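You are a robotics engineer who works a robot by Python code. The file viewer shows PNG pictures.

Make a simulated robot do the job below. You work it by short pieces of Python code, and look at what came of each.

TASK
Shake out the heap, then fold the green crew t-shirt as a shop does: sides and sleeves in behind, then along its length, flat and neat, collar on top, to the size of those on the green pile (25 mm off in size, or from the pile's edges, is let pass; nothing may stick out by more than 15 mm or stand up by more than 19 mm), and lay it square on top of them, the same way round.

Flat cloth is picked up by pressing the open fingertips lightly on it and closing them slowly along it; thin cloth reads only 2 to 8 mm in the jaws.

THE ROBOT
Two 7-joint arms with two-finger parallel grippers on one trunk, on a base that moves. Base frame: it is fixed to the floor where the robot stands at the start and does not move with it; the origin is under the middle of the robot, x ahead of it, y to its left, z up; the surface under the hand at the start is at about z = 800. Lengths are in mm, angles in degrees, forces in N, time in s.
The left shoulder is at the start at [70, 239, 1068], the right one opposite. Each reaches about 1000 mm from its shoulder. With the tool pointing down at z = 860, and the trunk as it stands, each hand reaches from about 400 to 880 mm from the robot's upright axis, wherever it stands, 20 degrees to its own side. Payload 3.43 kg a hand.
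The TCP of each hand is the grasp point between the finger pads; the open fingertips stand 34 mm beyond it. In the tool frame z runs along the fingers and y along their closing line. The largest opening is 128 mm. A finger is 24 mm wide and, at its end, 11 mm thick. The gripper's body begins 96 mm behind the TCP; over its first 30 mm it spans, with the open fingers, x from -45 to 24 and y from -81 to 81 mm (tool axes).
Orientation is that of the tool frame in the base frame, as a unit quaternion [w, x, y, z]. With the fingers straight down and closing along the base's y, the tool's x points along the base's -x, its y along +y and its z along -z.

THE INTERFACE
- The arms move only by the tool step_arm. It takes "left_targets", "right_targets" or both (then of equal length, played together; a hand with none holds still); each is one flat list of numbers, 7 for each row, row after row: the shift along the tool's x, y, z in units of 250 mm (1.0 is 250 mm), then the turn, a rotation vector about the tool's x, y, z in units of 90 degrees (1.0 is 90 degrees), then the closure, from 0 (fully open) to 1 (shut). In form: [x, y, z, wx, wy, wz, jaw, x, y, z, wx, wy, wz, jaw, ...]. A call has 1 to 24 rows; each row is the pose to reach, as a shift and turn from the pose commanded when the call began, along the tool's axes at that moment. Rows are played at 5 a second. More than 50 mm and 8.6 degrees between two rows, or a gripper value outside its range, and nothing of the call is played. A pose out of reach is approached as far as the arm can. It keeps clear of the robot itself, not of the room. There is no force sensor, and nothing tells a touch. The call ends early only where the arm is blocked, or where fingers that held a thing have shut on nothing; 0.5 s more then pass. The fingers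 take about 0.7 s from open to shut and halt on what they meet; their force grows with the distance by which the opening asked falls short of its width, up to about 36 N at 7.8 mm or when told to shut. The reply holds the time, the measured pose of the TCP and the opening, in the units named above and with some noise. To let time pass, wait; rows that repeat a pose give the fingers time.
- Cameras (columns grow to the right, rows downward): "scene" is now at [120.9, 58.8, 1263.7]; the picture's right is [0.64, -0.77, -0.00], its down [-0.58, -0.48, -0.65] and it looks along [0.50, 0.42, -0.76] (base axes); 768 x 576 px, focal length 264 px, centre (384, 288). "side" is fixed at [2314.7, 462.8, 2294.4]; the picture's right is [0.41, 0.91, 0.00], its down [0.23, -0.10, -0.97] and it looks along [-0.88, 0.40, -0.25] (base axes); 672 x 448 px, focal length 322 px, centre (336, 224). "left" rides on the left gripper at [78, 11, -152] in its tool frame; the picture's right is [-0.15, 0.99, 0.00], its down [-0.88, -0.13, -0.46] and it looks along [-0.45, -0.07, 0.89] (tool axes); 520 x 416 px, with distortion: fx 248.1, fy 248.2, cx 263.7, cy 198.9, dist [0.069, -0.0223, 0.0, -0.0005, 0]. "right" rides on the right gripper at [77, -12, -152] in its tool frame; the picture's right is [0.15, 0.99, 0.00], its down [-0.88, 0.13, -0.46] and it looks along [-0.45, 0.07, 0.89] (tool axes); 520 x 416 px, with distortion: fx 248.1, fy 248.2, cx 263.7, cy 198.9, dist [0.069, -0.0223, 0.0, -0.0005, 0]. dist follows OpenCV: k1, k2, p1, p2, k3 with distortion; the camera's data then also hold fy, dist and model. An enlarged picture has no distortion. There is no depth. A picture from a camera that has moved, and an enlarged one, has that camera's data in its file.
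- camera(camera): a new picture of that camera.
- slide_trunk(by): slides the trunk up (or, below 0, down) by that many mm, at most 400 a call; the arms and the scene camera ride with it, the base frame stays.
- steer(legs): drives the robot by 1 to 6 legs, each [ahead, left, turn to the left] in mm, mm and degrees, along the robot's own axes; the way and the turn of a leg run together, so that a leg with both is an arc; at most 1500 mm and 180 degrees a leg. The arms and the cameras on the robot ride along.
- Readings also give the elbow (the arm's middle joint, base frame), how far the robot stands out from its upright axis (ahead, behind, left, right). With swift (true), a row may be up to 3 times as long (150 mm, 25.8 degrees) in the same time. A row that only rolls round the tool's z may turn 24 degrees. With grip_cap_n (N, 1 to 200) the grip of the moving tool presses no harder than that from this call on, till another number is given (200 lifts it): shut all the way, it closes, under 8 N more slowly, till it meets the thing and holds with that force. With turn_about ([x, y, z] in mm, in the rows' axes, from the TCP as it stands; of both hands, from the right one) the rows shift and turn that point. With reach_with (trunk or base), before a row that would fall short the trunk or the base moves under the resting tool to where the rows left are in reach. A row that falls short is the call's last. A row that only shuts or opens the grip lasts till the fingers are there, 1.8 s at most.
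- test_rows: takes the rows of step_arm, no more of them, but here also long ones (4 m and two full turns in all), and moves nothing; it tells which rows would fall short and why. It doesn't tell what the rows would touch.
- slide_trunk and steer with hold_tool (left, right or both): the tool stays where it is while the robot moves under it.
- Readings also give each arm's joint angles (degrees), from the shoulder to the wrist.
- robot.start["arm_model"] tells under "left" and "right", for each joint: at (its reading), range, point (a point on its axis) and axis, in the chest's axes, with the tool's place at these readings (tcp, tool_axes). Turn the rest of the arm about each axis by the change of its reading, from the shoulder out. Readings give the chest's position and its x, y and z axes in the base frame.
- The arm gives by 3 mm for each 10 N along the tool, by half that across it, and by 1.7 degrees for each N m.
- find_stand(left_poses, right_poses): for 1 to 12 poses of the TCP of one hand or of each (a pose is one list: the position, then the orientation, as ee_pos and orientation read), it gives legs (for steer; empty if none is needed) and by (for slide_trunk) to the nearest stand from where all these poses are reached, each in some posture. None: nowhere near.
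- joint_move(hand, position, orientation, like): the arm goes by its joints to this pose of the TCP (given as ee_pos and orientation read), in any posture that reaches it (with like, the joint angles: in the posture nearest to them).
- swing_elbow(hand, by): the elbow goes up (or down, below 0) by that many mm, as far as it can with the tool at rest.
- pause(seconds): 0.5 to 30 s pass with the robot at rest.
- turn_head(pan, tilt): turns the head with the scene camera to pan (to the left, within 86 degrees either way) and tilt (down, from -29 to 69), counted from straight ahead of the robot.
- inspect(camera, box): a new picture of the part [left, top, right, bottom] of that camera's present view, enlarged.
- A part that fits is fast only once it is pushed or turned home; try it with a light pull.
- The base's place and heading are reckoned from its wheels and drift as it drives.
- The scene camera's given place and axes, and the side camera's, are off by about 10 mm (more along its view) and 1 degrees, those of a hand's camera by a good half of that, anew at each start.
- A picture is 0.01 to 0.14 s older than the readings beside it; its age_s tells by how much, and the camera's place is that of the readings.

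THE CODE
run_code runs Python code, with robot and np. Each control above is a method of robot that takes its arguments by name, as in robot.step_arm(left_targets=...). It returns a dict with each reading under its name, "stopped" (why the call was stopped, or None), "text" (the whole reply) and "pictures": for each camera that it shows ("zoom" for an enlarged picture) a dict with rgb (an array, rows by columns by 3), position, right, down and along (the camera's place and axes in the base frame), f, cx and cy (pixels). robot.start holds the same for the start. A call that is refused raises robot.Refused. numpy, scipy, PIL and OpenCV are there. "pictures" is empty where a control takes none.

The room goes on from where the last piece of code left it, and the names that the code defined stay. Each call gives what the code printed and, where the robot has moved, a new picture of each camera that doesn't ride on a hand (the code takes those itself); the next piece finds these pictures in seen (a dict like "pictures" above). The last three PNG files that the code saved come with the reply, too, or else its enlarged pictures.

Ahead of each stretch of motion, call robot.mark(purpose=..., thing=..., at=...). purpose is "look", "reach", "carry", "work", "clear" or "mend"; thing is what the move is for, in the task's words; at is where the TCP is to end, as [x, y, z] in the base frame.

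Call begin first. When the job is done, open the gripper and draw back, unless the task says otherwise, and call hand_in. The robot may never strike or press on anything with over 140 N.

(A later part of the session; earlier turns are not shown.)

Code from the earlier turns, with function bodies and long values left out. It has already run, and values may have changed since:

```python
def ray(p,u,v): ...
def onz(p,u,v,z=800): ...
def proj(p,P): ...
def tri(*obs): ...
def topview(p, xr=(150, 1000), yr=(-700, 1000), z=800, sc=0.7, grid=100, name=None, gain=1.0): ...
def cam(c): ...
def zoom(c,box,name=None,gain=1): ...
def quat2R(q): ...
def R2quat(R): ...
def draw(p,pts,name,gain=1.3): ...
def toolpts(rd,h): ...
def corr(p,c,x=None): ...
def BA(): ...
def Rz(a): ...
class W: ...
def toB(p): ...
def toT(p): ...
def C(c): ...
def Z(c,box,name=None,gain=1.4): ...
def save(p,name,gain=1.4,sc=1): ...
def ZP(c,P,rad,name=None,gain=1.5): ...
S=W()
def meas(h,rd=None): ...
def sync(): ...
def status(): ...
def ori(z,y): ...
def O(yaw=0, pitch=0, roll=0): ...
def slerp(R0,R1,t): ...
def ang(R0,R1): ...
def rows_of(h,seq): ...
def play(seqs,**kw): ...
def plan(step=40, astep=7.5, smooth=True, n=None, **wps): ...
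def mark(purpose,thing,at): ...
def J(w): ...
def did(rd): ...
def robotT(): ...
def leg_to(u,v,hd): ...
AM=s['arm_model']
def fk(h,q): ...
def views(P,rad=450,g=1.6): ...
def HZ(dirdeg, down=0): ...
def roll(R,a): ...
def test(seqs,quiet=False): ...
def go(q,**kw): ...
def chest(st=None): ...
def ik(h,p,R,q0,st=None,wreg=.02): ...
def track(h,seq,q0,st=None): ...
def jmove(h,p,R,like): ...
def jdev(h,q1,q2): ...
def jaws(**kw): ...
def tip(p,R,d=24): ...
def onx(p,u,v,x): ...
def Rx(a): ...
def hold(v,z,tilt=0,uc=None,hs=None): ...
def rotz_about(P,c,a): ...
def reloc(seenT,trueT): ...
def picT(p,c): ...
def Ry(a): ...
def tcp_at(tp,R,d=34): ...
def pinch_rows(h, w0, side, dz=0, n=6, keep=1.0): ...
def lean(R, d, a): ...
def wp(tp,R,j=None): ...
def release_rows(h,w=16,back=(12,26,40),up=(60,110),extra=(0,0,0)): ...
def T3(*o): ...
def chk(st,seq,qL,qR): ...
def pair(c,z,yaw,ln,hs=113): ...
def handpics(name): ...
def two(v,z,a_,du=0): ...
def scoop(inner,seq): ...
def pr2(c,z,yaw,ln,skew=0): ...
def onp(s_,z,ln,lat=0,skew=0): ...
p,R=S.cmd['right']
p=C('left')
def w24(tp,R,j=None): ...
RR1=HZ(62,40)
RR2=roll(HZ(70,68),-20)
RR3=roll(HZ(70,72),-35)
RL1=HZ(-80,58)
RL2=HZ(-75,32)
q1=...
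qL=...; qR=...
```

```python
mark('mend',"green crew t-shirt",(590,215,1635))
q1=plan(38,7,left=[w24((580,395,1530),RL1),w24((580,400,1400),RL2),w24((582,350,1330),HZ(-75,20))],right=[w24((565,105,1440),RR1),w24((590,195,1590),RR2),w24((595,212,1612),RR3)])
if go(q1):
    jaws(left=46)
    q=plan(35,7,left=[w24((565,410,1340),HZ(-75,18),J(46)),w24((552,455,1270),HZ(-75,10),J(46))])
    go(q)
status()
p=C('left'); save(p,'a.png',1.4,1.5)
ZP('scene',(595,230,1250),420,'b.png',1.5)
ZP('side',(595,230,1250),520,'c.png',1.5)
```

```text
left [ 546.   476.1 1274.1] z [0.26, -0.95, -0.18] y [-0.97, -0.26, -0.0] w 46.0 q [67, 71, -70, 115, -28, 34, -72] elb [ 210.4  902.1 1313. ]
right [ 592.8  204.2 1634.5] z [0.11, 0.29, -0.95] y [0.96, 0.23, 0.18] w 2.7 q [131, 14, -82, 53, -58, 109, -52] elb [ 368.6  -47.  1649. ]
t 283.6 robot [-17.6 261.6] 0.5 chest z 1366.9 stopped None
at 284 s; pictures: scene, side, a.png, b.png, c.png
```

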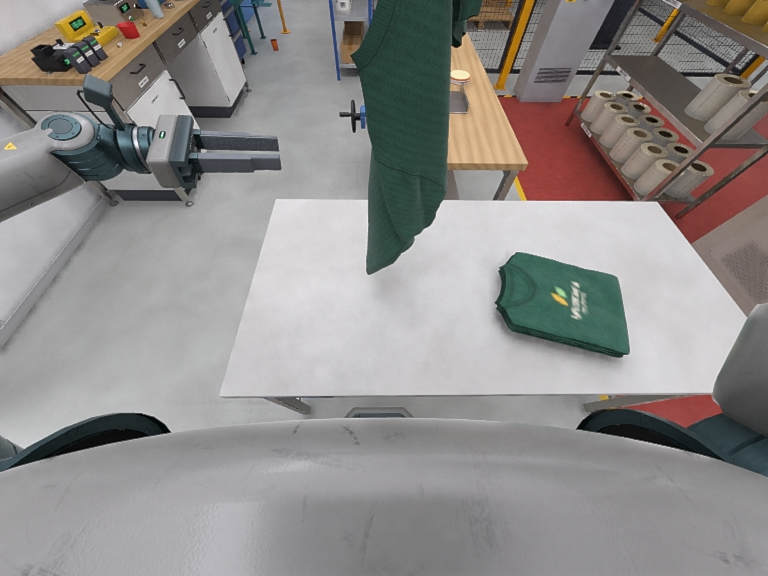

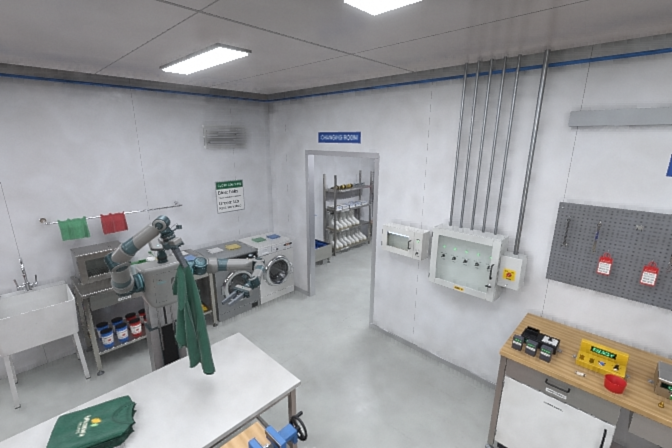

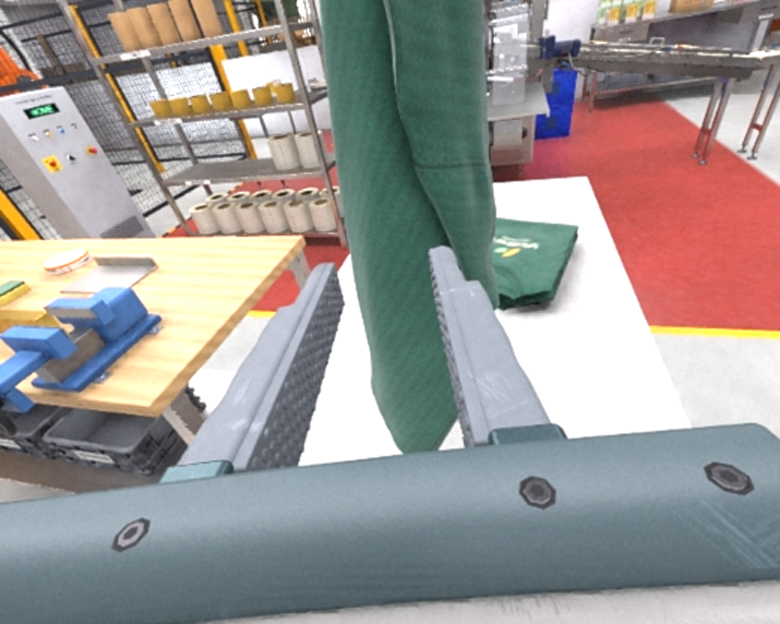

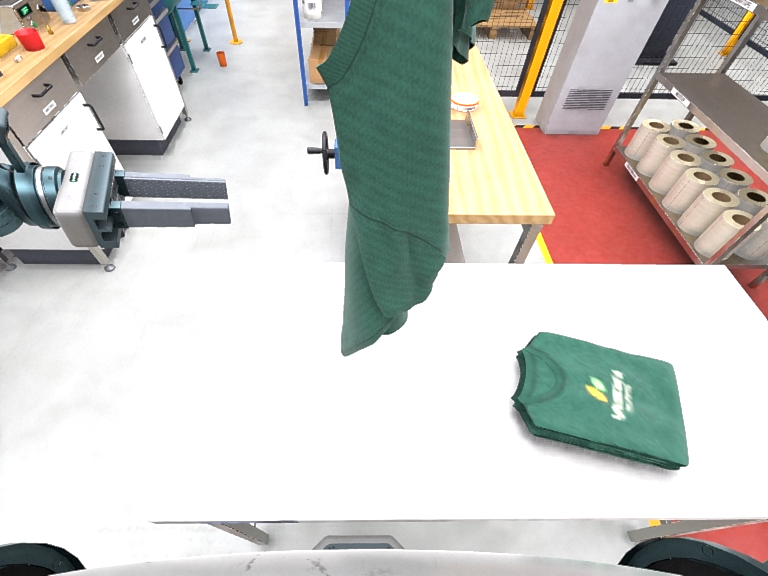

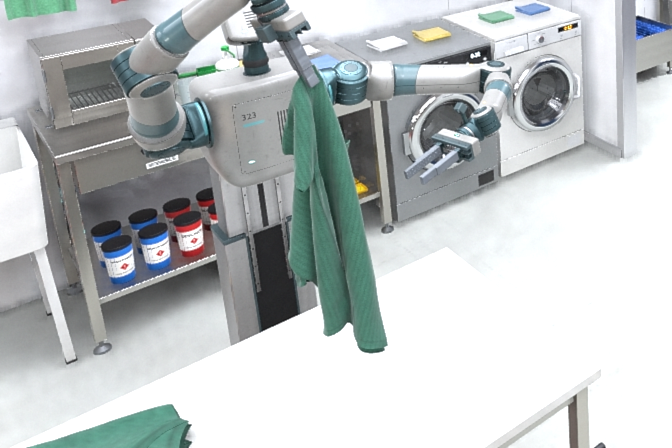

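```python
pl=Z('left',[215,30,375,190],'a.png',1.7)
ps=Z('scene',[320,80,440,210],'b.png',1.9)
print(pl['rgb'].shape,ps['rgb'].shape)
```

```text
(417, 520, 3) (576, 768, 3)
at 287 s; pictures: a.png, b.png
```

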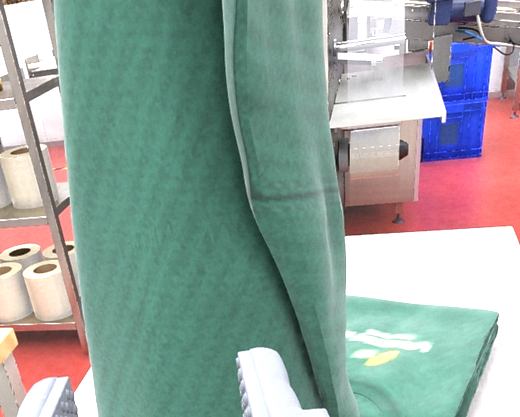

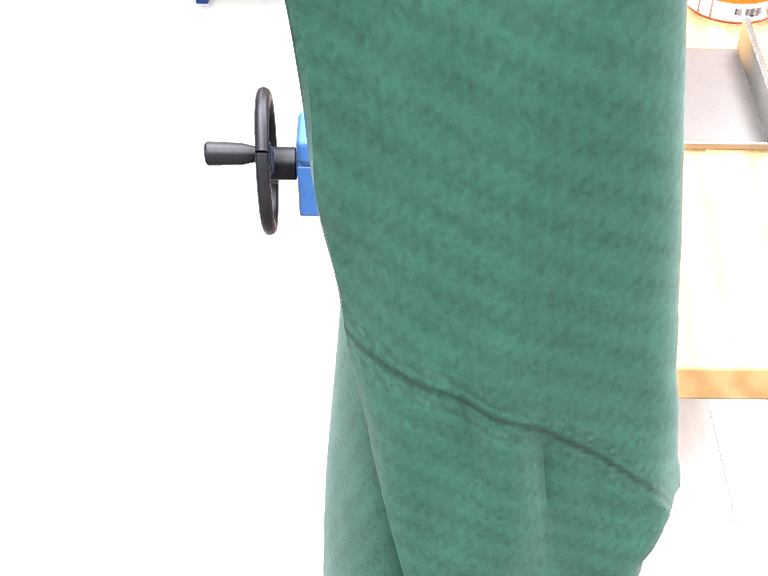

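```python
Pj=T3((pl,252,196),(ps,345,330))
print(np.linalg.norm(Pj-tip(*meas('right'))))
# points along the armhole seam on the back: match by epipolar search
def match(pa,ua,va,pb,poly):
    best=None
    poly=np.array(poly,float)
    for i in range(len(poly)-1):
        for t in np.linspace(0,1,21):
            u,v=poly[i]*(1-t)+poly[i+1]*t
            X,r=tri((pa,ua,va),(pb,u,v))
            if best is None or sum(r)<best[0]: best=(sum(r),X.round(),(round(u),round(v)))
    return best
poly=[(345,330),(400,372),(460,398),(510,424),(560,436),(620,468),(668,505)]
for u,v in [(270,197),(300,195),(336,191)]: print(match(pl,u,v,ps,poly))
print(match(pl,237,100,ps,[(288,0),(305,120),(322,220),(345,330)]))
pl2=C('left');ps2=C('scene');print(pl2['position'],ps2['position'])
```

```text
[ 552.2  281.1 1269.6] [1.4, 1.4]
351.77796609025984
(0.2, array([ 545.,  276., 1268.]), (359, 340))
(0.0, array([ 533.,  259., 1263.]), (400, 372))
(0.2, array([ 520.,  188., 1240.]), (575, 444))
(0.2, array([ 554.,  289., 1313.]), (320, 210))
[ 498.5  590.5 1370.5] [ 109.   265.7 1550.1]
at 287 s; pictures: none, as the robot has not moved
```

```python
print(AM['left']['range'])
for d in (-90,-100,-108):
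    R=HZ(d,10);tp=Pj+[0,0,8]+R[:,2]*22
    print(d,[np.round(x) for x in ik('left',tcp_at(tp,R),R,np.array([67,71,-70,115,-28,34,-72.]))])
    q=plan(35,6,left=[wp(tp-R[:,2]*75,R),wp(tp,R)]);test(q)
```

```text
[[-66.0, 170.0], [-23.0, 147.0], [-147.0, 147.0], [2.0, 144.0], [-164.0, 164.0], [-115.0, 115.0], [-172.0, 172.0]]
-90 [array([ 76.,  48., -78., 110., -35.,  33., -65.]), np.float64(0.0), np.float64(34.0)]
6 rows: every row is in reach
-100 [array([ 75.,  43., -75., 101., -30.,  48., -71.]), np.float64(0.0), np.float64(43.0)]
7 rows: every row is in reach
-108 [array([ 75.,  40., -74.,  94., -27.,  59., -75.]), np.float64(0.0), np.float64(50.0)]
8 rows: every row is in reach
at 287 s; pictures: scene, side
```

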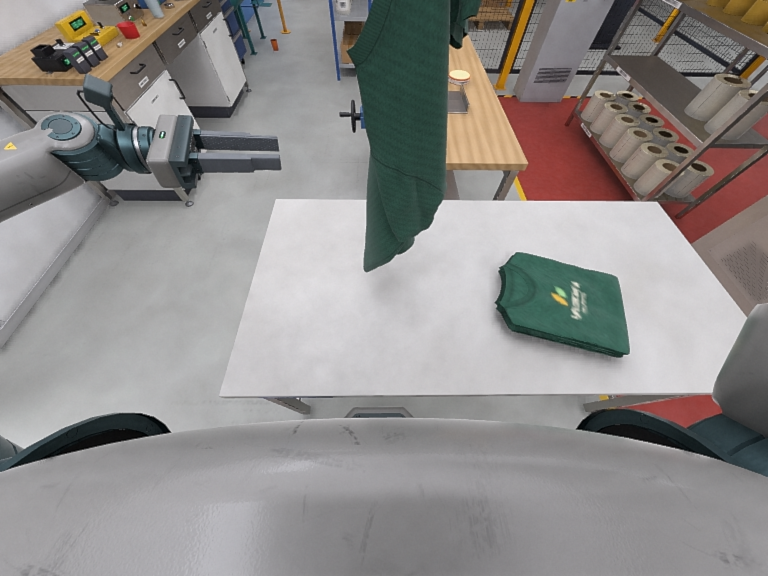

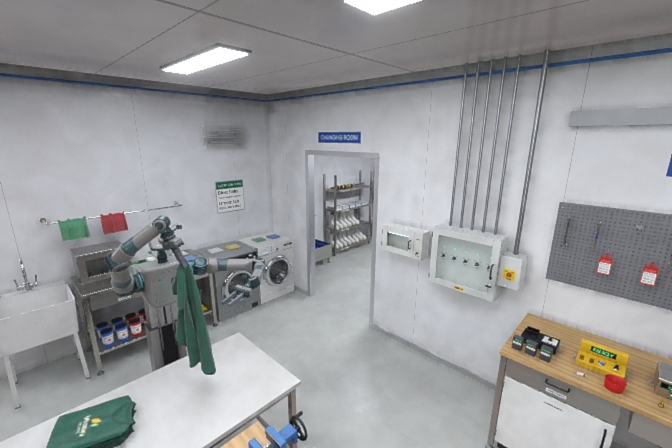

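```python
Rg=HZ(-105,10);tp=Pj+[0,0,8]+Rg[:,2]*24
mark('reach',"green crew t-shirt's shoulder",tcp_at(tp,Rg))
go(plan(35,6,left=[wp(tp-Rg[:,2]*62,Rg)]))
status()
pl=Z('left',[170,70,350,250],'a.png',1.7)
ps=Z('scene',[300,90,420,200],'b.png',1.9)
print(proj(pl,Pj),proj(ps,Pj))
```

```text
left [ 571.4  348.2 1289.7] z [-0.25, -0.95, -0.17] y [-0.97, 0.26, 0.0] w 46.0 q [75, 45, -71, 93, -27, 62, -75] elb [ 368.2  787.1 1291. ]
right [ 592.6  204.3 1634.5] z [0.11, 0.29, -0.95] y [0.96, 0.23, 0.18] w 2.7 q [131, 14, -82, 53, -58, 109, -52] elb [ 368.6  -47.  1649. ]
t 289.4 robot [-17.6 261.6] 0.4 chest z 1366.5 stopped None
[261.3 243.7] [441.5 332.4]
at 290 s; pictures: scene, side, a.png, b.png
```

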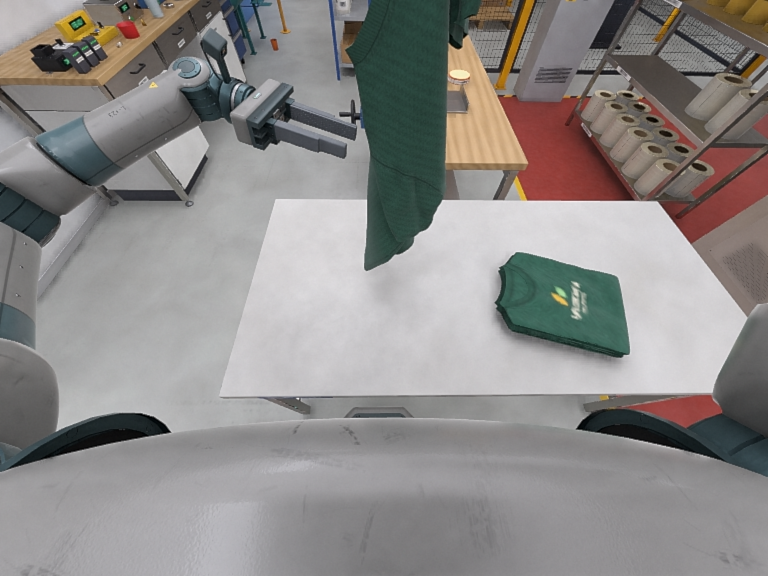

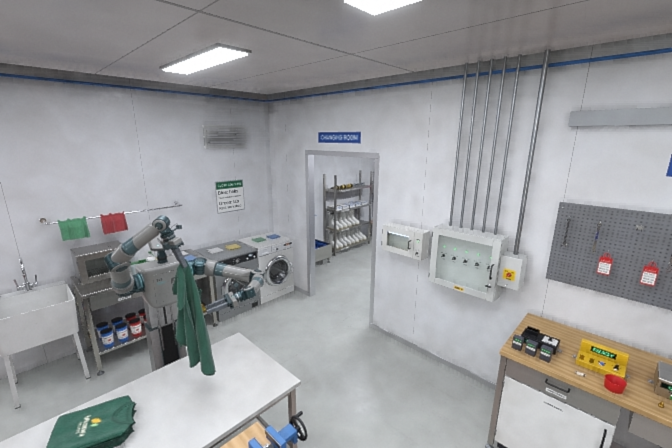

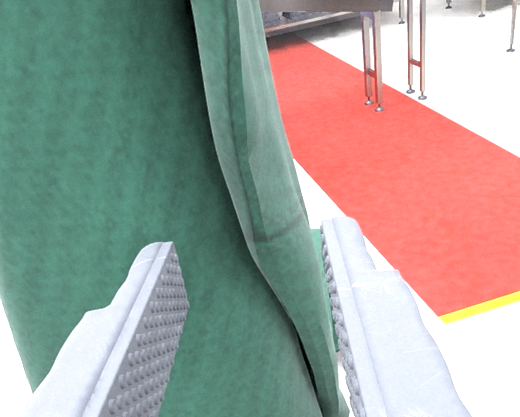

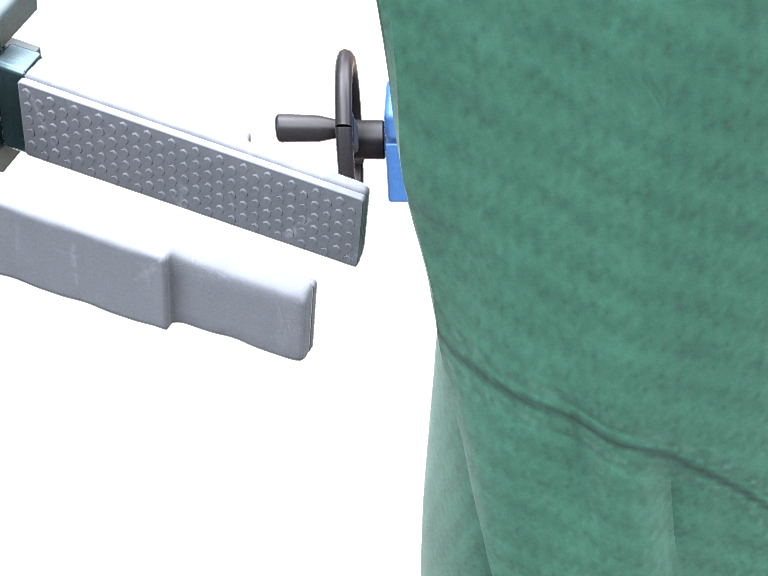

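```python
tp2=tp+Rg[:,1]*5+Rg[:,2]*3
go(plan(25,6,left=[wp(tp2,Rg)]))
pl=Z('left',[170,130,350,310],'a.png',1.7)
ps=Z('scene',[300,90,420,200],'b.png',1.9)
```

```text
at 292 s; pictures: scene, side, a.png, b.png
```

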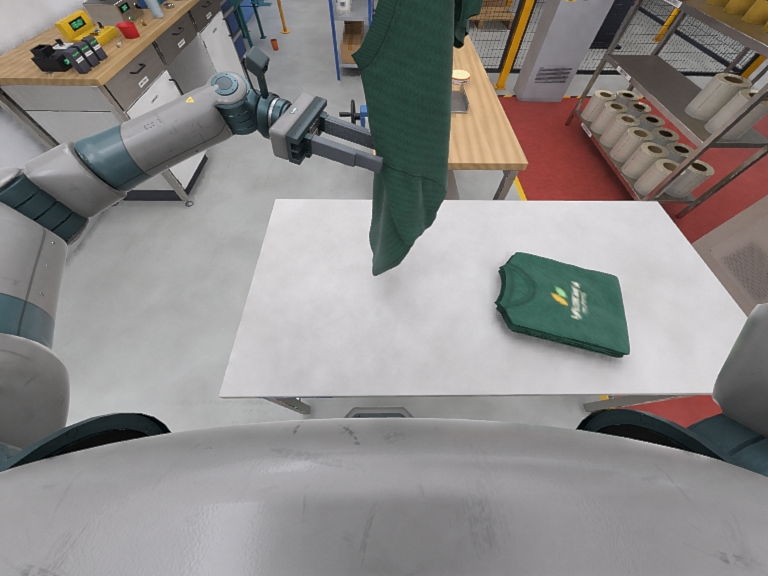

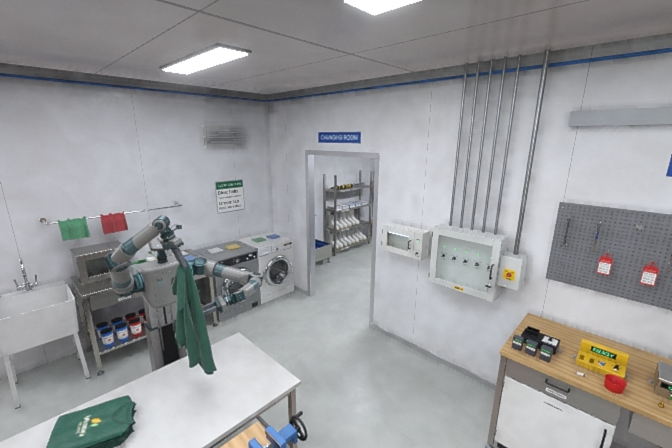

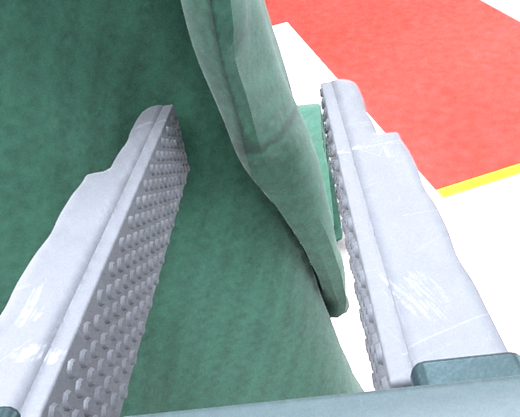

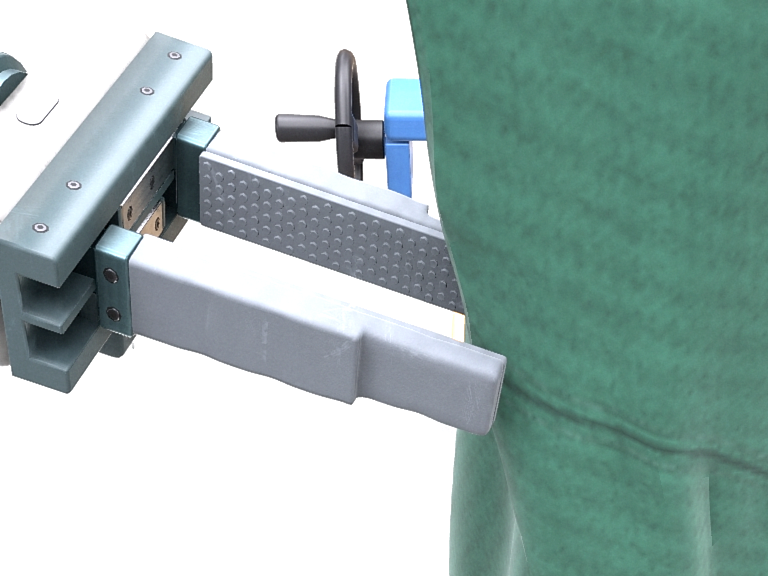

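```python
X=onz(pl,248,170,Pj[2]);p,R=meas('left');print(X,R.T@(X-p))
X2,r=tri((pl,248,170),(ps,478,360));print(X2,r,R.T@(X2-p))
pl=Z('left',[170,130,350,310],'a.png',1.7)
```

```text
[ 548.1  272.9 1269.6] [-5.3 -1.7 16.1]
[ 546.8  267.9 1264.5] [1.2, 1.2] [-9.5 -1.7 22.2]
at 294 s; pictures: a.png
```

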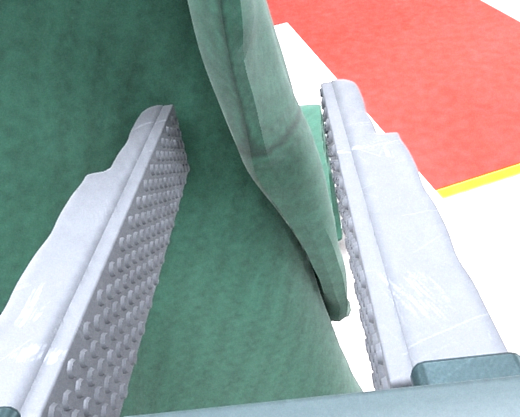

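```python
p,R=S.cmd['left']
play({'left':[(p+R[:,2]*d+R[:,1]*s,R,j) for d,s,j in [(2,2,J(38)),(5,4,J(30)),(8,5,J(22)),(10,5,J(14)),(11,5,1.0),(11,5,1.0)]]})
status()
pl=Z('left',[170,130,350,310],'a.png',1.7)
ps=Z('scene',[300,90,420,200],'b.png',1.9)
```

```text
left [ 542.1  278.9 1276.3] z [-0.26, -0.95, -0.17] y [-0.97, 0.26, -0.0] w 2.3 q [74, 41, -74, 100, -30, 51, -72] elb [ 385.5  763.6 1282. ]
right [ 592.8  204.  1634.4] z [0.11, 0.29, -0.95] y [0.96, 0.23, 0.18] w 2.7 q [131, 14, -82, 53, -58, 109, -52] elb [ 368.6  -47.  1649. ]
t 296.0 robot [-17.6 261.6] 0.5 chest z 1366.7 stopped None
at 296 s; pictures: scene, side, a.png, b.png
```

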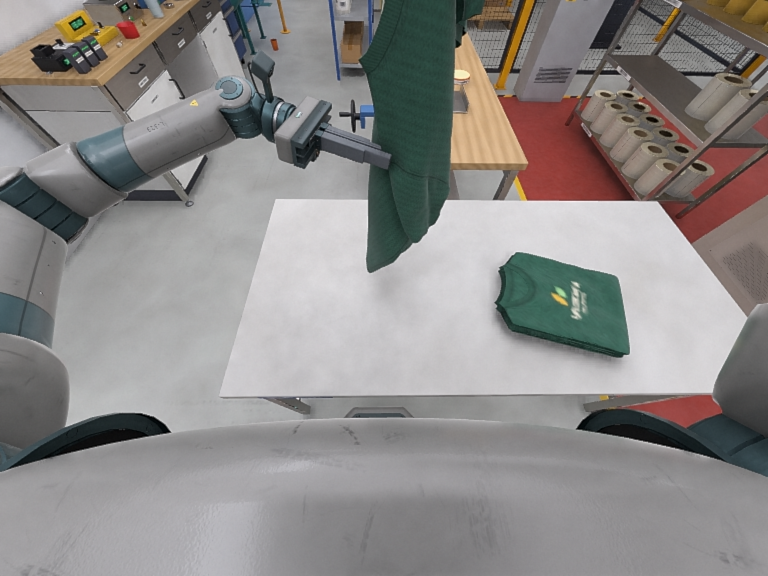

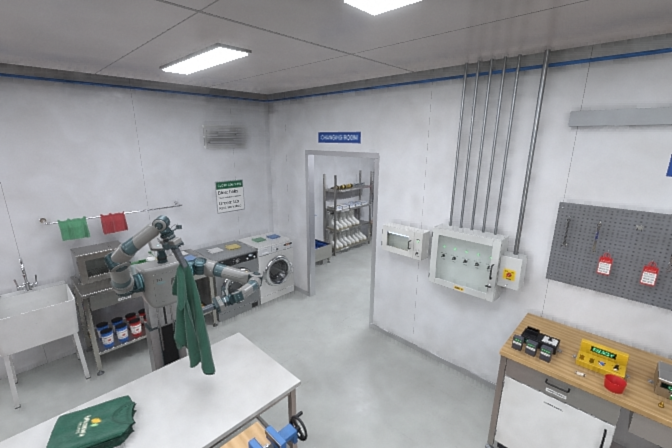

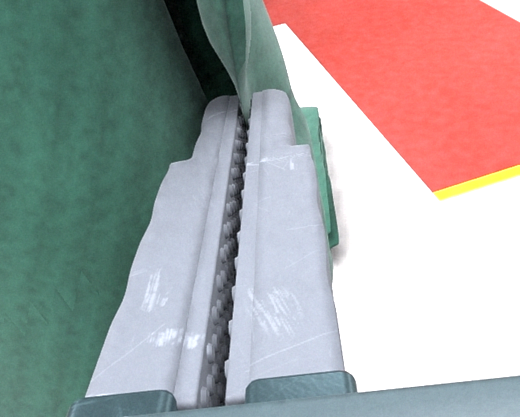

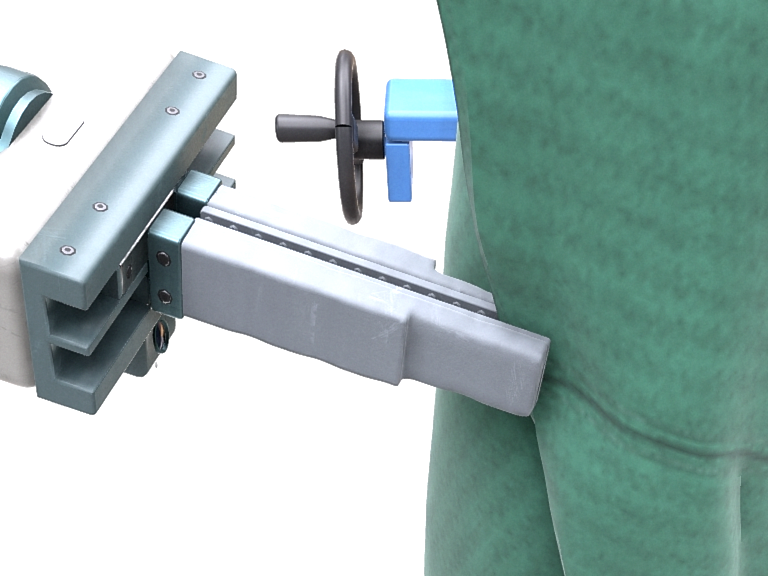

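```python
p,R=S.cmd['left'];t0=tip(p,R,30);R2=HZ(-119,10)
mark('mend',"green crew t-shirt's shoulder",p)
t1=t0+R[:,1]*6
q={'left':[(t0+R[:,1]*3-slerp(R,R2,.25)[:,2]*30,slerp(R,R2,.25),J(18)),(t0+R[:,1]*5-slerp(R,R2,.6)[:,2]*30,slerp(R,R2,.6),J(24)),(t1-R2[:,2]*30,R2,J(26))]}
go(q);status()
pl=Z('left',[170,130,350,310],'a.png',1.7)
ps=Z('scene',[300,90,420,200],'b.png',1.9)
```

```text
left [ 543.2  278.1 1276.3] z [-0.48, -0.86, -0.17] y [-0.87, 0.49, -0.01] w 24.3 q [75, 34, -72, 88, -27, 70, -78] elb [ 413.9  720.2 1279. ]
right [ 592.7  203.6 1634.5] z [0.11, 0.29, -0.95] y [0.96, 0.23, 0.18] w 2.7 q [131, 14, -82, 53, -58, 109, -52] elb [ 368.2  -47.9 1649. ]
t 297.7 robot [-17.6 261.6] 0.5 chest z 1366.7 stopped None
at 298 s; pictures: scene, side, a.png, b.png
```

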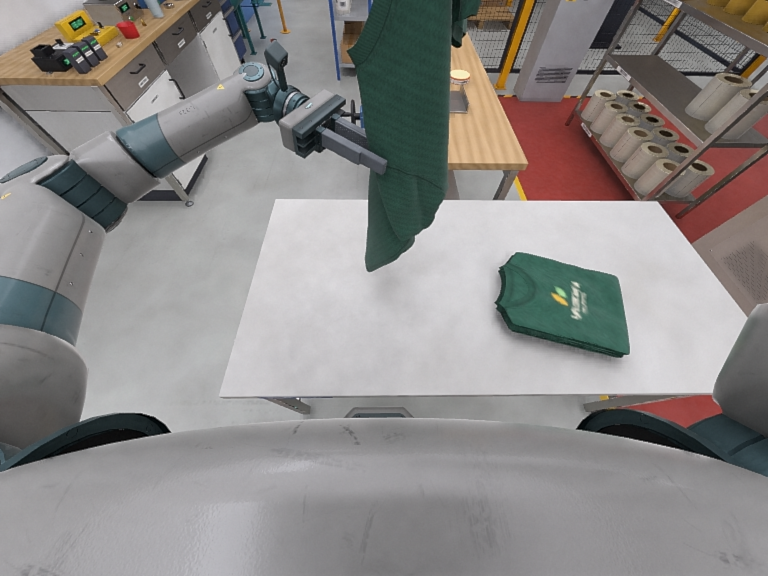

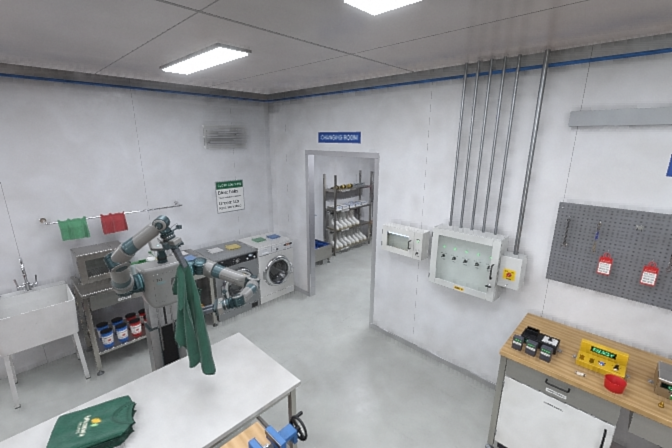

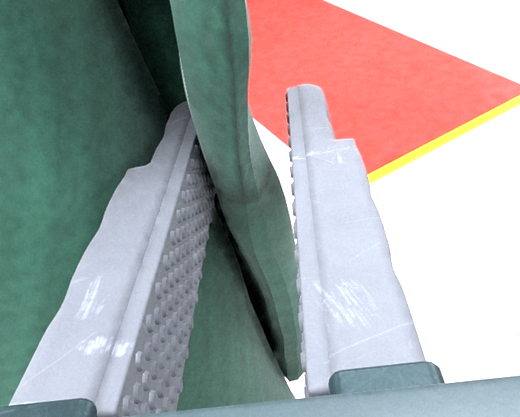

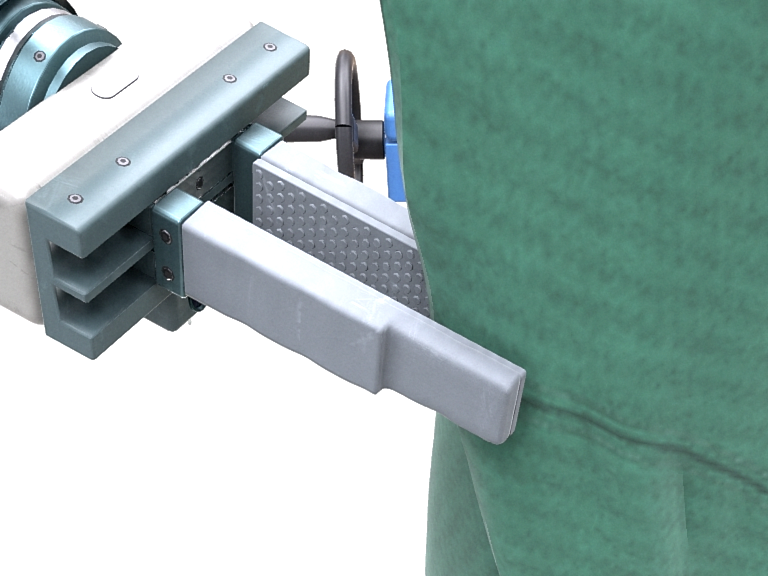

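```python
p,R=S.cmd['left']
play({'left':[(p-R[:,1]*3,R,J(14)),(p-R[:,1]*5,R,1.0),(p-R[:,1]*5,R,1.0)]})
status()
mark('work',"green crew t-shirt",(565,460,1590))
q1=plan(36,7,left=[w24((545,370,1335),HZ(-105,22)),w24((560,440,1460),HZ(-92,48)),w24((565,452,1570),HZ(-85,68))],
   right=[w24((590,165,1605),roll(HZ(75,72),-22)),w24((575,100,1590),roll(HZ(82,70),-8)),w24((565,74,1570),HZ(85,68))])
print([round(np.linalg.norm(tip(*a[:2])-tip(*b[:2]))) for a,b in zip(q1['left'],q1['right'])])
w=S.rd
if meas('left') is not None: print(test(q1))
pl=Z('left',[170,130,350,310],'a.png',1.7)
```

```text
left [ 547.7  274.8 1276.4] z [-0.48, -0.86, -0.18] y [-0.87, 0.49, -0.0] w 2.7 q [75, 33, -72, 87, -27, 71, -78] elb [ 417.3  715.5 1280. ]
right [ 593.   203.5 1634.4] z [0.11, 0.29, -0.95] y [0.96, 0.23, 0.18] w 2.7 q [131, 14, -82, 53, -58, 109, -52] elb [ 368.2  -47.9 1649. ]
t 299.7 robot [-17.6 261.6] 0.5 chest z 1366.7 stopped None
[337, 333, 335, 337, 337, 338, 344, 354, 360, 364, 369, 378]
12 rows: every row is in reach
True
at 300 s; pictures: scene, side, a.png
```

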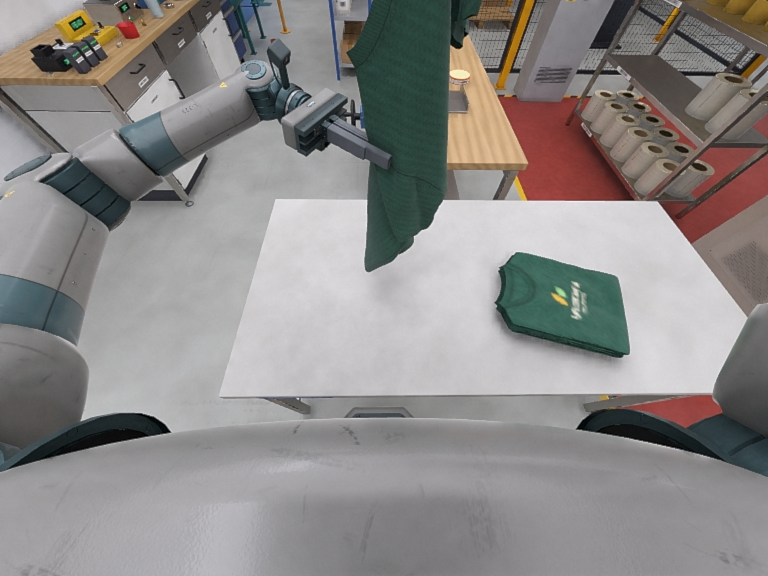

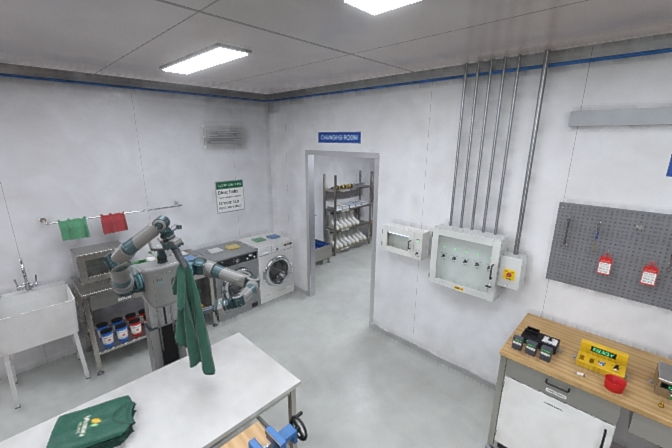

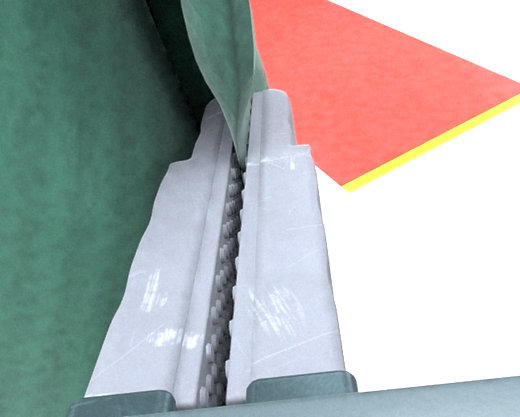

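```python
q1=plan(36,7,left=[w24((545,370,1335),HZ(-105,22)),w24((560,438,1460),HZ(-92,48)),w24((565,447,1570),HZ(-85,68))],
   right=[w24((590,165,1605),roll(HZ(75,72),-22)),w24((575,102,1590),roll(HZ(82,70),-8)),w24((565,79,1570),HZ(85,68))])
go(q1);status()
ZP('side',(565,260,1250),520,'a.png',1.5)
p=C('left'); save(p,'b.png',1.4,1.3)
p=C('right'); save(p,'c.png',1.4,1.3)
```

```text
left [ 563.4  452.6 1592.1] z [0.04, -0.37, -0.93] y [-1.0, -0.08, -0.0] w 2.7 q [130, 33, -85, 70, -50, 107, -33] elb [ 340.4  713.1 1610. ]
right [ 563.8   67.3 1591.9] z [0.04, 0.38, -0.93] y [1.0, -0.08, 0.0] w 2.7 q [130, 34, -87, 69, -50, 107, -34] elb [ 335.8 -187.2 1609. ]
t 304.8 robot [-17.6 261.6] 0.4 chest z 1366.8 stopped None
at 306 s; pictures: scene, side, a.png, b.png, c.png
```

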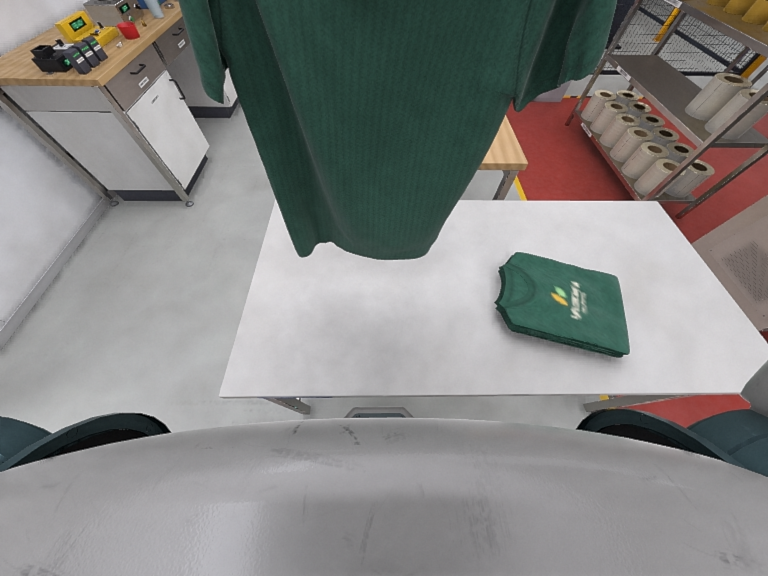

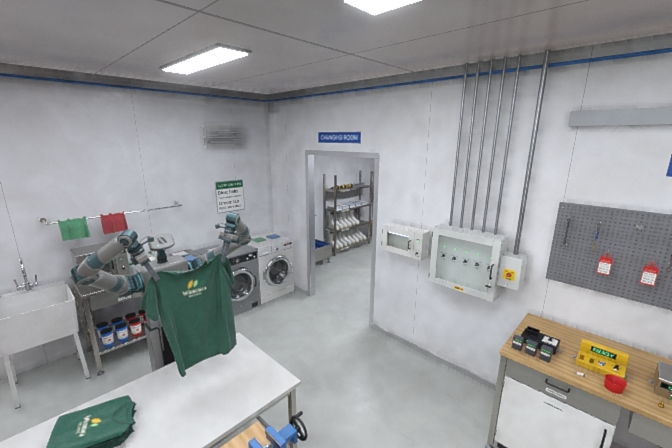

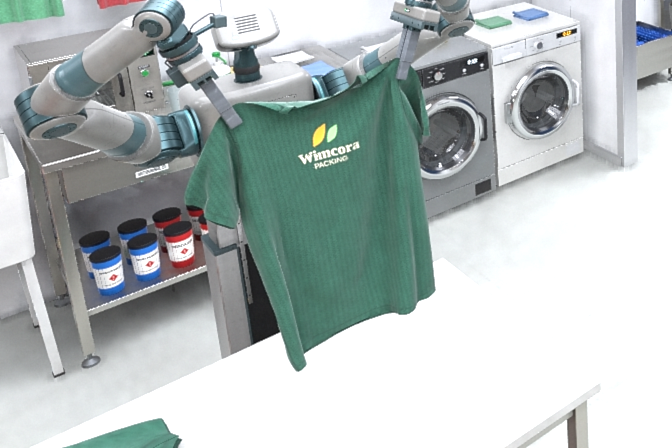

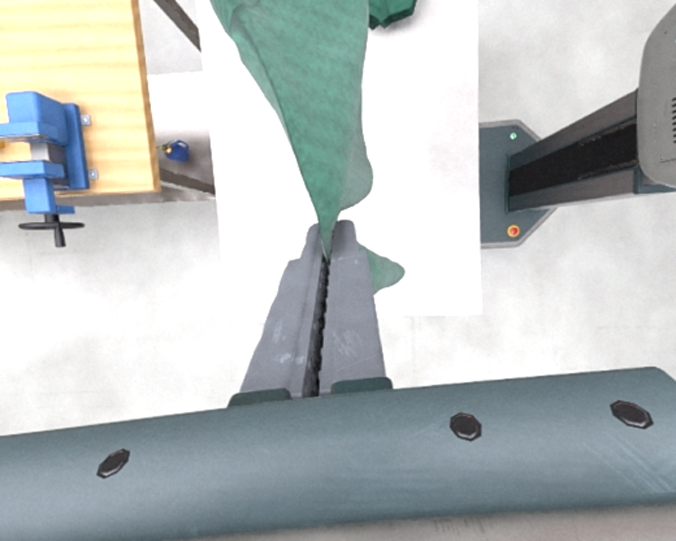

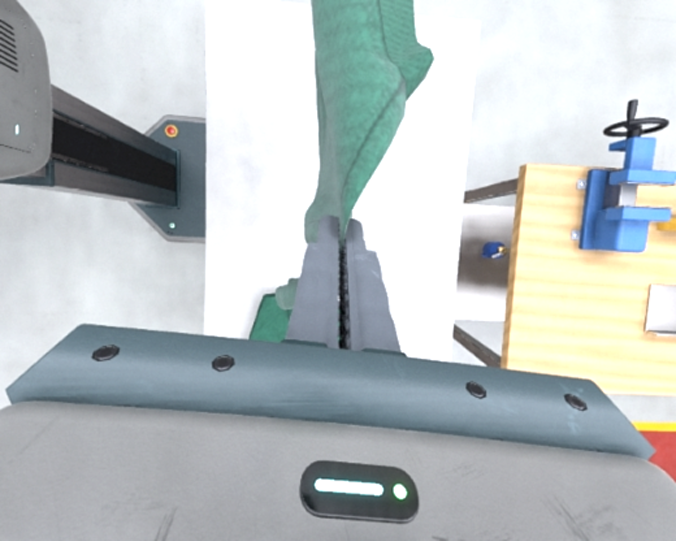

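```python
ZP('side',(565,260,1540),200,'a.png',1.7)
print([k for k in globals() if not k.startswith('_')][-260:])
```

```text
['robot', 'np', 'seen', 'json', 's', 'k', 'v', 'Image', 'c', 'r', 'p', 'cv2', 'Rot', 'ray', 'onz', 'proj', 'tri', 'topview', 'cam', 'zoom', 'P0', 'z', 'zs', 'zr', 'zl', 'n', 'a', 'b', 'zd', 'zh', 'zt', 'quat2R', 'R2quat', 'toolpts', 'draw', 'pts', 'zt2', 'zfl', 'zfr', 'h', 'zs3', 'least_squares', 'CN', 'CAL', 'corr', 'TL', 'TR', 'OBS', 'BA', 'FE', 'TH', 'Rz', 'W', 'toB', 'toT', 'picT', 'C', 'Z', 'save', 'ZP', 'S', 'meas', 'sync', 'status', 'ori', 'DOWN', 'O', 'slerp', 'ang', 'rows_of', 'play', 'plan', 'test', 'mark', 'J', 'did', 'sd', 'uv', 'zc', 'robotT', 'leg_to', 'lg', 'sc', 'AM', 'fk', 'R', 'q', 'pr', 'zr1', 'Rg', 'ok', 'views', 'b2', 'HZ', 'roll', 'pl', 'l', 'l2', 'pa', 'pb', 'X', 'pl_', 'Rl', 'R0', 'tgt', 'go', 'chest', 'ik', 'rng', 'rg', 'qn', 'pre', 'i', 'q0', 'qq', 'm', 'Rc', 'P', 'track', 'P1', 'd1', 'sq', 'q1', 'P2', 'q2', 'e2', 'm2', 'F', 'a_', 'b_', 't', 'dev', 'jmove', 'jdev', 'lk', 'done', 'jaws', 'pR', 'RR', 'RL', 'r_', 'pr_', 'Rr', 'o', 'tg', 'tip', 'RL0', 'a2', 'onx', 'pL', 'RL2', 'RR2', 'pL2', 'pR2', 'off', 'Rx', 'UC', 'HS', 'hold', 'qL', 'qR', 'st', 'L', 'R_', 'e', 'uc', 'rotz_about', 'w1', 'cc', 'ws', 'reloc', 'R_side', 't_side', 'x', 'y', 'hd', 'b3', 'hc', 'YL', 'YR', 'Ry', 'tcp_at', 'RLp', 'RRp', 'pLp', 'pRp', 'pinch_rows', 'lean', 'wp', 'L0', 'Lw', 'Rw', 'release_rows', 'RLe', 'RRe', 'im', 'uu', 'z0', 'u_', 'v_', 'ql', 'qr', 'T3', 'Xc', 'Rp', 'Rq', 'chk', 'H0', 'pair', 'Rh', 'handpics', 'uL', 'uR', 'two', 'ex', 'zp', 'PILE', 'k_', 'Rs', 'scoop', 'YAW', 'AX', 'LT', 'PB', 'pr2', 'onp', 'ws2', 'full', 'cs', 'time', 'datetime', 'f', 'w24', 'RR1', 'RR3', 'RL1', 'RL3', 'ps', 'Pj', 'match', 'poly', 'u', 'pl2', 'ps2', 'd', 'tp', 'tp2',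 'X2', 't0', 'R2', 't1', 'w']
at 307 s; pictures: a.png
```

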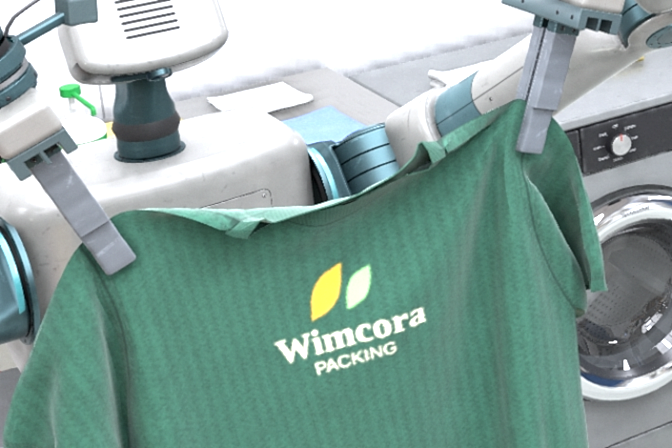

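```python
def holdm(v,z,tilt=0,uc=590,hs=188,dl=86,dr=72):
    RL=Rx(tilt)@HZ(175,dl);RR=Rx(tilt)@HZ(5,dr)
    return w24((uc+hs,v,z),RL),w24((uc-hs,v,z),RR)
qL0=np.array([130,33,-85,70,-50,107,-33.]);qR0=np.array([130,34,-87,69,-50,107,-34.])
def segd(A,B):
    a=np.concatenate([np.linspace(A[i],A[i+1],12) for i in range(len(A)-1)]);b=np.concatenate([np.linspace(B[i],B[i+1],12) for i in range(len(B)-1)])
    return np.min(np.linalg.norm(a[:,None]-b[None],axis=2))
for hd in (-35,-45,-55):
  for dv in (-100,-180,-260):
    for tilt in (0,20):
        st=(-115,645,hd,1180);l,r=holdm(645+dv,890,tilt)
        qL,e,m=ik('left',l[0],l[1],np.array([80,40,-80,60,-30,90,-30.]),st);qR,e2,m2=ik('right',r[0],r[1],np.array([80,30,-80,70,-40,90,-30.]),st)
        a,_,PL=fk('left',qL);b,_,PR=fk('right',qR)
        print(hd,dv,tilt,qL.round(),round(e),round(m),'|',qR.round(),round(e2),round(m2),'gap',round(segd(list(PL)+[a],list(PR)+[b])))
```

```text
-35 -100 0 [  89.   24. -102.   20.  -77.   89. -155.] 0 17 | [  86.   -6.  -93.  102. -111.   81.   69.] 0 17 gap 195
-35 -100 20 [  88.   14. -108.   10.  -87.   96. -154.] 26 8 | [  75.    4.  -83.  104. -110.   73.   62.] 0 27 gap 204
-35 -180 0 [  88.   14. -100.   10.  -79.   88. -154.] 22 8 | [  85.    4.  -92.  105. -111.   80.   62.] 0 27 gap 211
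-35 -180 20 [  88.    9. -105.   10.  -90.   94. -149.] 55 8 | [  76.   13.  -82.  104. -105.   70.   53.] 0 36 gap 233
-35 -260 0 [  88.    9.  -97.   10.  -81.   84. -149.] 51 8 | [  85.   13.  -90.  105. -110.   79.   53.] 0 36 gap 244
-35 -260 20 [  88.    4. -104.   10.  -90.   92. -145.] 90 8 | [ 78.  21. -83. 102. -99.  67.  43.] 0 42 gap 268
-45 -100 0 [  91.   47. -101.   46.  -80.   87. -142.] 0 28 | [  85.  -16.  -92.   94. -111.   81.   61.] 0 7 gap 230
-45 -100 20 [  90.   30. -112.   22.  -83.   97. -148.] 0 18 | [  78.   -6.  -87.   96. -105.   68.   55.] 0 17 gap 227
-45 -180 0 [  90.   33. -102.   27.  -77.   88. -147.] 0 25 | [  86.   -7.  -92.   96. -109.   78.   55.] 0 16 gap 242
-45 -180 20 [  88.   20. -108.   10.  -86.   97. -150.] 25 8 | [  79.    2.  -87.   96. -100.   66.   47.] 0 25 gap 226
-45 -260 0 [  88.   21. -101.   10.  -77.   88. -151.] 21 8 | [  86.    1.  -92.   96. -107.   76.   47.] 0 24 gap 237
-45 -260 20 [  88.   15. -106.   10.  -87.   95. -146.] 58 8 | [ 81.   8. -88.  93. -94.  64.  36.] 0 31 gap 255
-55 -100 0 [  91.   65.  -98.   58.  -83.   87. -138.] 0 28 | [  80.  -21.  -90.   92. -113.   80.   53.] 27 2 gap 246
-55 -100 20 [  94.   52. -113.   45.  -85.   96. -138.] 0 19 | [  80.  -17.  -90.   88. -100.   65.   48.] 0 6 gap 257
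-55 -180 0 [  91.   54. -100.   47.  -80.   87. -138.] 0 28 | [  84.  -17.  -92.   88. -108.   77.   47.] 0 6 gap 260
-55 -180 20 [  89.   36. -112.   20.  -83.   98. -147.] 0 17 | [ 81. -10. -90.  87. -95.  63.  39.] 0 13 gap 242
-55 -260 0 [  90.   39. -102.   26.  -77.   88. -144.] 0 24 | [  86.  -10.  -92.   87. -105.   74.   39.] 0 13 gap 264
-55 -260 20 [  88.   27. -108.   10.  -86.   97. -147.] 30 8 | [ 83.  -4. -91.  83. -88.  62.  28.] 0 19 gap 244
at 307 s; pictures: none, as the robot has not moved
```

```python
pl=Z('left',[350,60,470,220],'a.png',1.6)
pr=Z('right',[70,60,190,220],'b.png',1.6)
print({k:v for k,v in S.rd.items() if 'stand' in k or 'out' in k})
print(S.rd['text'][:1500])
```

```text
{"left joints allow a turn about the tool's z of": [140.0, -230.0], "right joints allow a turn about the tool's z of": [230.0, -140.0], 'stands out': [640.0, 300.0, 520.0, 530.0]}
t: 304.8
left_ee_pos: [345.4, 632.0, 1592.1]
left_orientation: [0.096, 0.84, -0.509, 0.163]
left_gripper_width: 2.7
left_joint angles: [129.7, 33.0, -85.3, 69.5, -50.4, 106.7, -33.1]
left_elbow: [39.0, 786.0, 1610.0]
right_ee_pos: [494.8, 276.9, 1591.9]
right_orientation: [-0.155, 0.577, 0.794, 0.115]
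right_gripper_width: 2.7
right_joint angles: [130.3, 34.4, -86.7, 69.4, -49.7, 106.9, -34.5]
right_elbow: [383.0, -46.0, 1609.0]
left joints allow a turn about the tool's z of: [140.0, -230.0]
right joints allow a turn about the tool's z of: [230.0, -140.0]
trunk travel left (down, up): [-847.0, 93.0]
robot x, y, heading: [-116.5, 231.2, 23.2]
stands out: [640.0, 300.0, 520.0, 530.0]
chest position: [-113.1, 238.0, 1366.8]
chest axes: [[0.9215, 0.3883, -0.0041], [-0.3883, 0.9215, 0.0003], [0.0039, 0.0013, 1.0]]
head pan, tilt: [0.0, 58.1]
at 307 s; pictures: a.png, b.png
```

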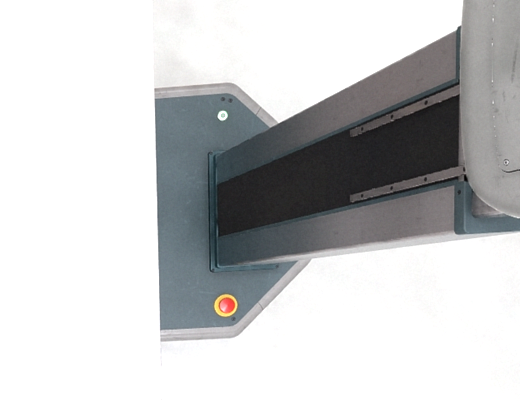

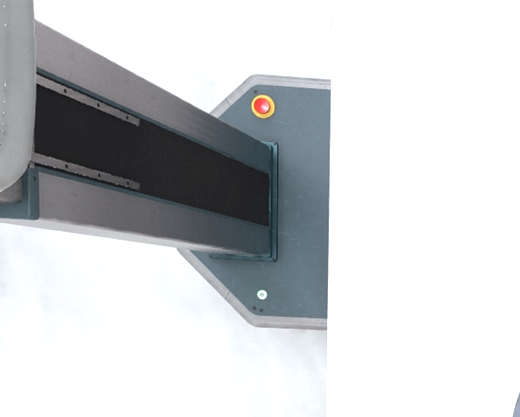

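```python
for a,b in [((226,305),(262,106)),((222,115),(262,295)),((236,336),(254,75)),((234,83),(256,326))]:
    X=T3((pl,*a),(pr,*b));print('  rel',(X[:2]-robotT()[:2]).round())
ps=C('scene');z=X[2]
for uv in [(347,417),(351,408),(406,407),(412,416)]: print((onz(ps,*uv,z)[:2]-robotT()[:2]).round())
st=(-115,850,-44,1180)
for v,z,t in [(750,1560,0),(750,1250,5),(750,950,15),(735,890,18),(735,821,22)]:
    l,r=holdm(v,z,t,uc=585);s_=st if z<1000 else (-115,850,-44,1367 if z>1500 else 1250)
    qL,e,m=ik('left',l[0],l[1],np.array([100,40,-90,60,-60,90,-100.]),s_);qR,e2,m2=ik('right',r[0],r[1],np.array([100,10,-85,80,-80,90,30.]),s_)
    a,_,PL=fk('left',qL);b,_,PR=fk('right',qR)
    print(v,z,t,qL.round(),round(e),round(m),'|',qR.round(),round(e2),round(m2),'gap',round(segd(list(PL)+[a],list(PR)+[b])))
```

```text
[-148.2  485.6  167. ] [1.2, 1.2]
  rel [-131.  224.]
[-148.1   56.8  160.8] [0.5, 0.5]
  rel [-130. -205.]
[-179.6  560.5  141.3] [3.0, 3.0]
  rel [-162.  299.]
[-179.7  -18.1  135.3] [6.9, 6.9]
  rel [-162. -280.]
[245. 161.]
[284. 144.]
[ 287. -125.]
[ 247. -153.]
750 1560 0 [ 131.   25. -145.   13.  -48.  113. -160.] 75 2 | [142. -17. -85.  53. -51.  92.  30.] 0 6 gap 134
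750 1250 5 [ 113.   27. -115.   11.  -76.  112. -160.] 10 3 | [121. -11. -84.  85. -70.  76.  51.] 0 12 gap 137
750 950 15 [  97.   35. -112.   33.  -80.   98. -144.] 0 17 | [ 89.  -7. -88.  98. -99.  69.  60.] 0 16 gap 233
735 890 18 [  89.   28. -109.   20.  -84.   97. -149.] 0 18 | [  81.   -4.  -89.   98. -105.   67.   57.] 0 19 gap 228
735 821 22 [  82.   22. -106.   10.  -89.   94. -152.] 10 8 | [  72.   -2.  -91.   95. -109.   62.   52.] 0 21 gap 223
at 307 s; pictures: none, as the robot has not moved
```

```python
ps=C('scene');pd=C('side')
topview(ps,(-300,2200),(-300,2600),0,0.3,200,'a.png',1.0)
topview(pd,(-1700,1600),(-600,3000),0,0.25,400,'b.png',1.0)
Z('side',[220,330,340,448],'c.png',1.1)
```

```text
at 307 s; pictures: a.png, b.png, c.png
```

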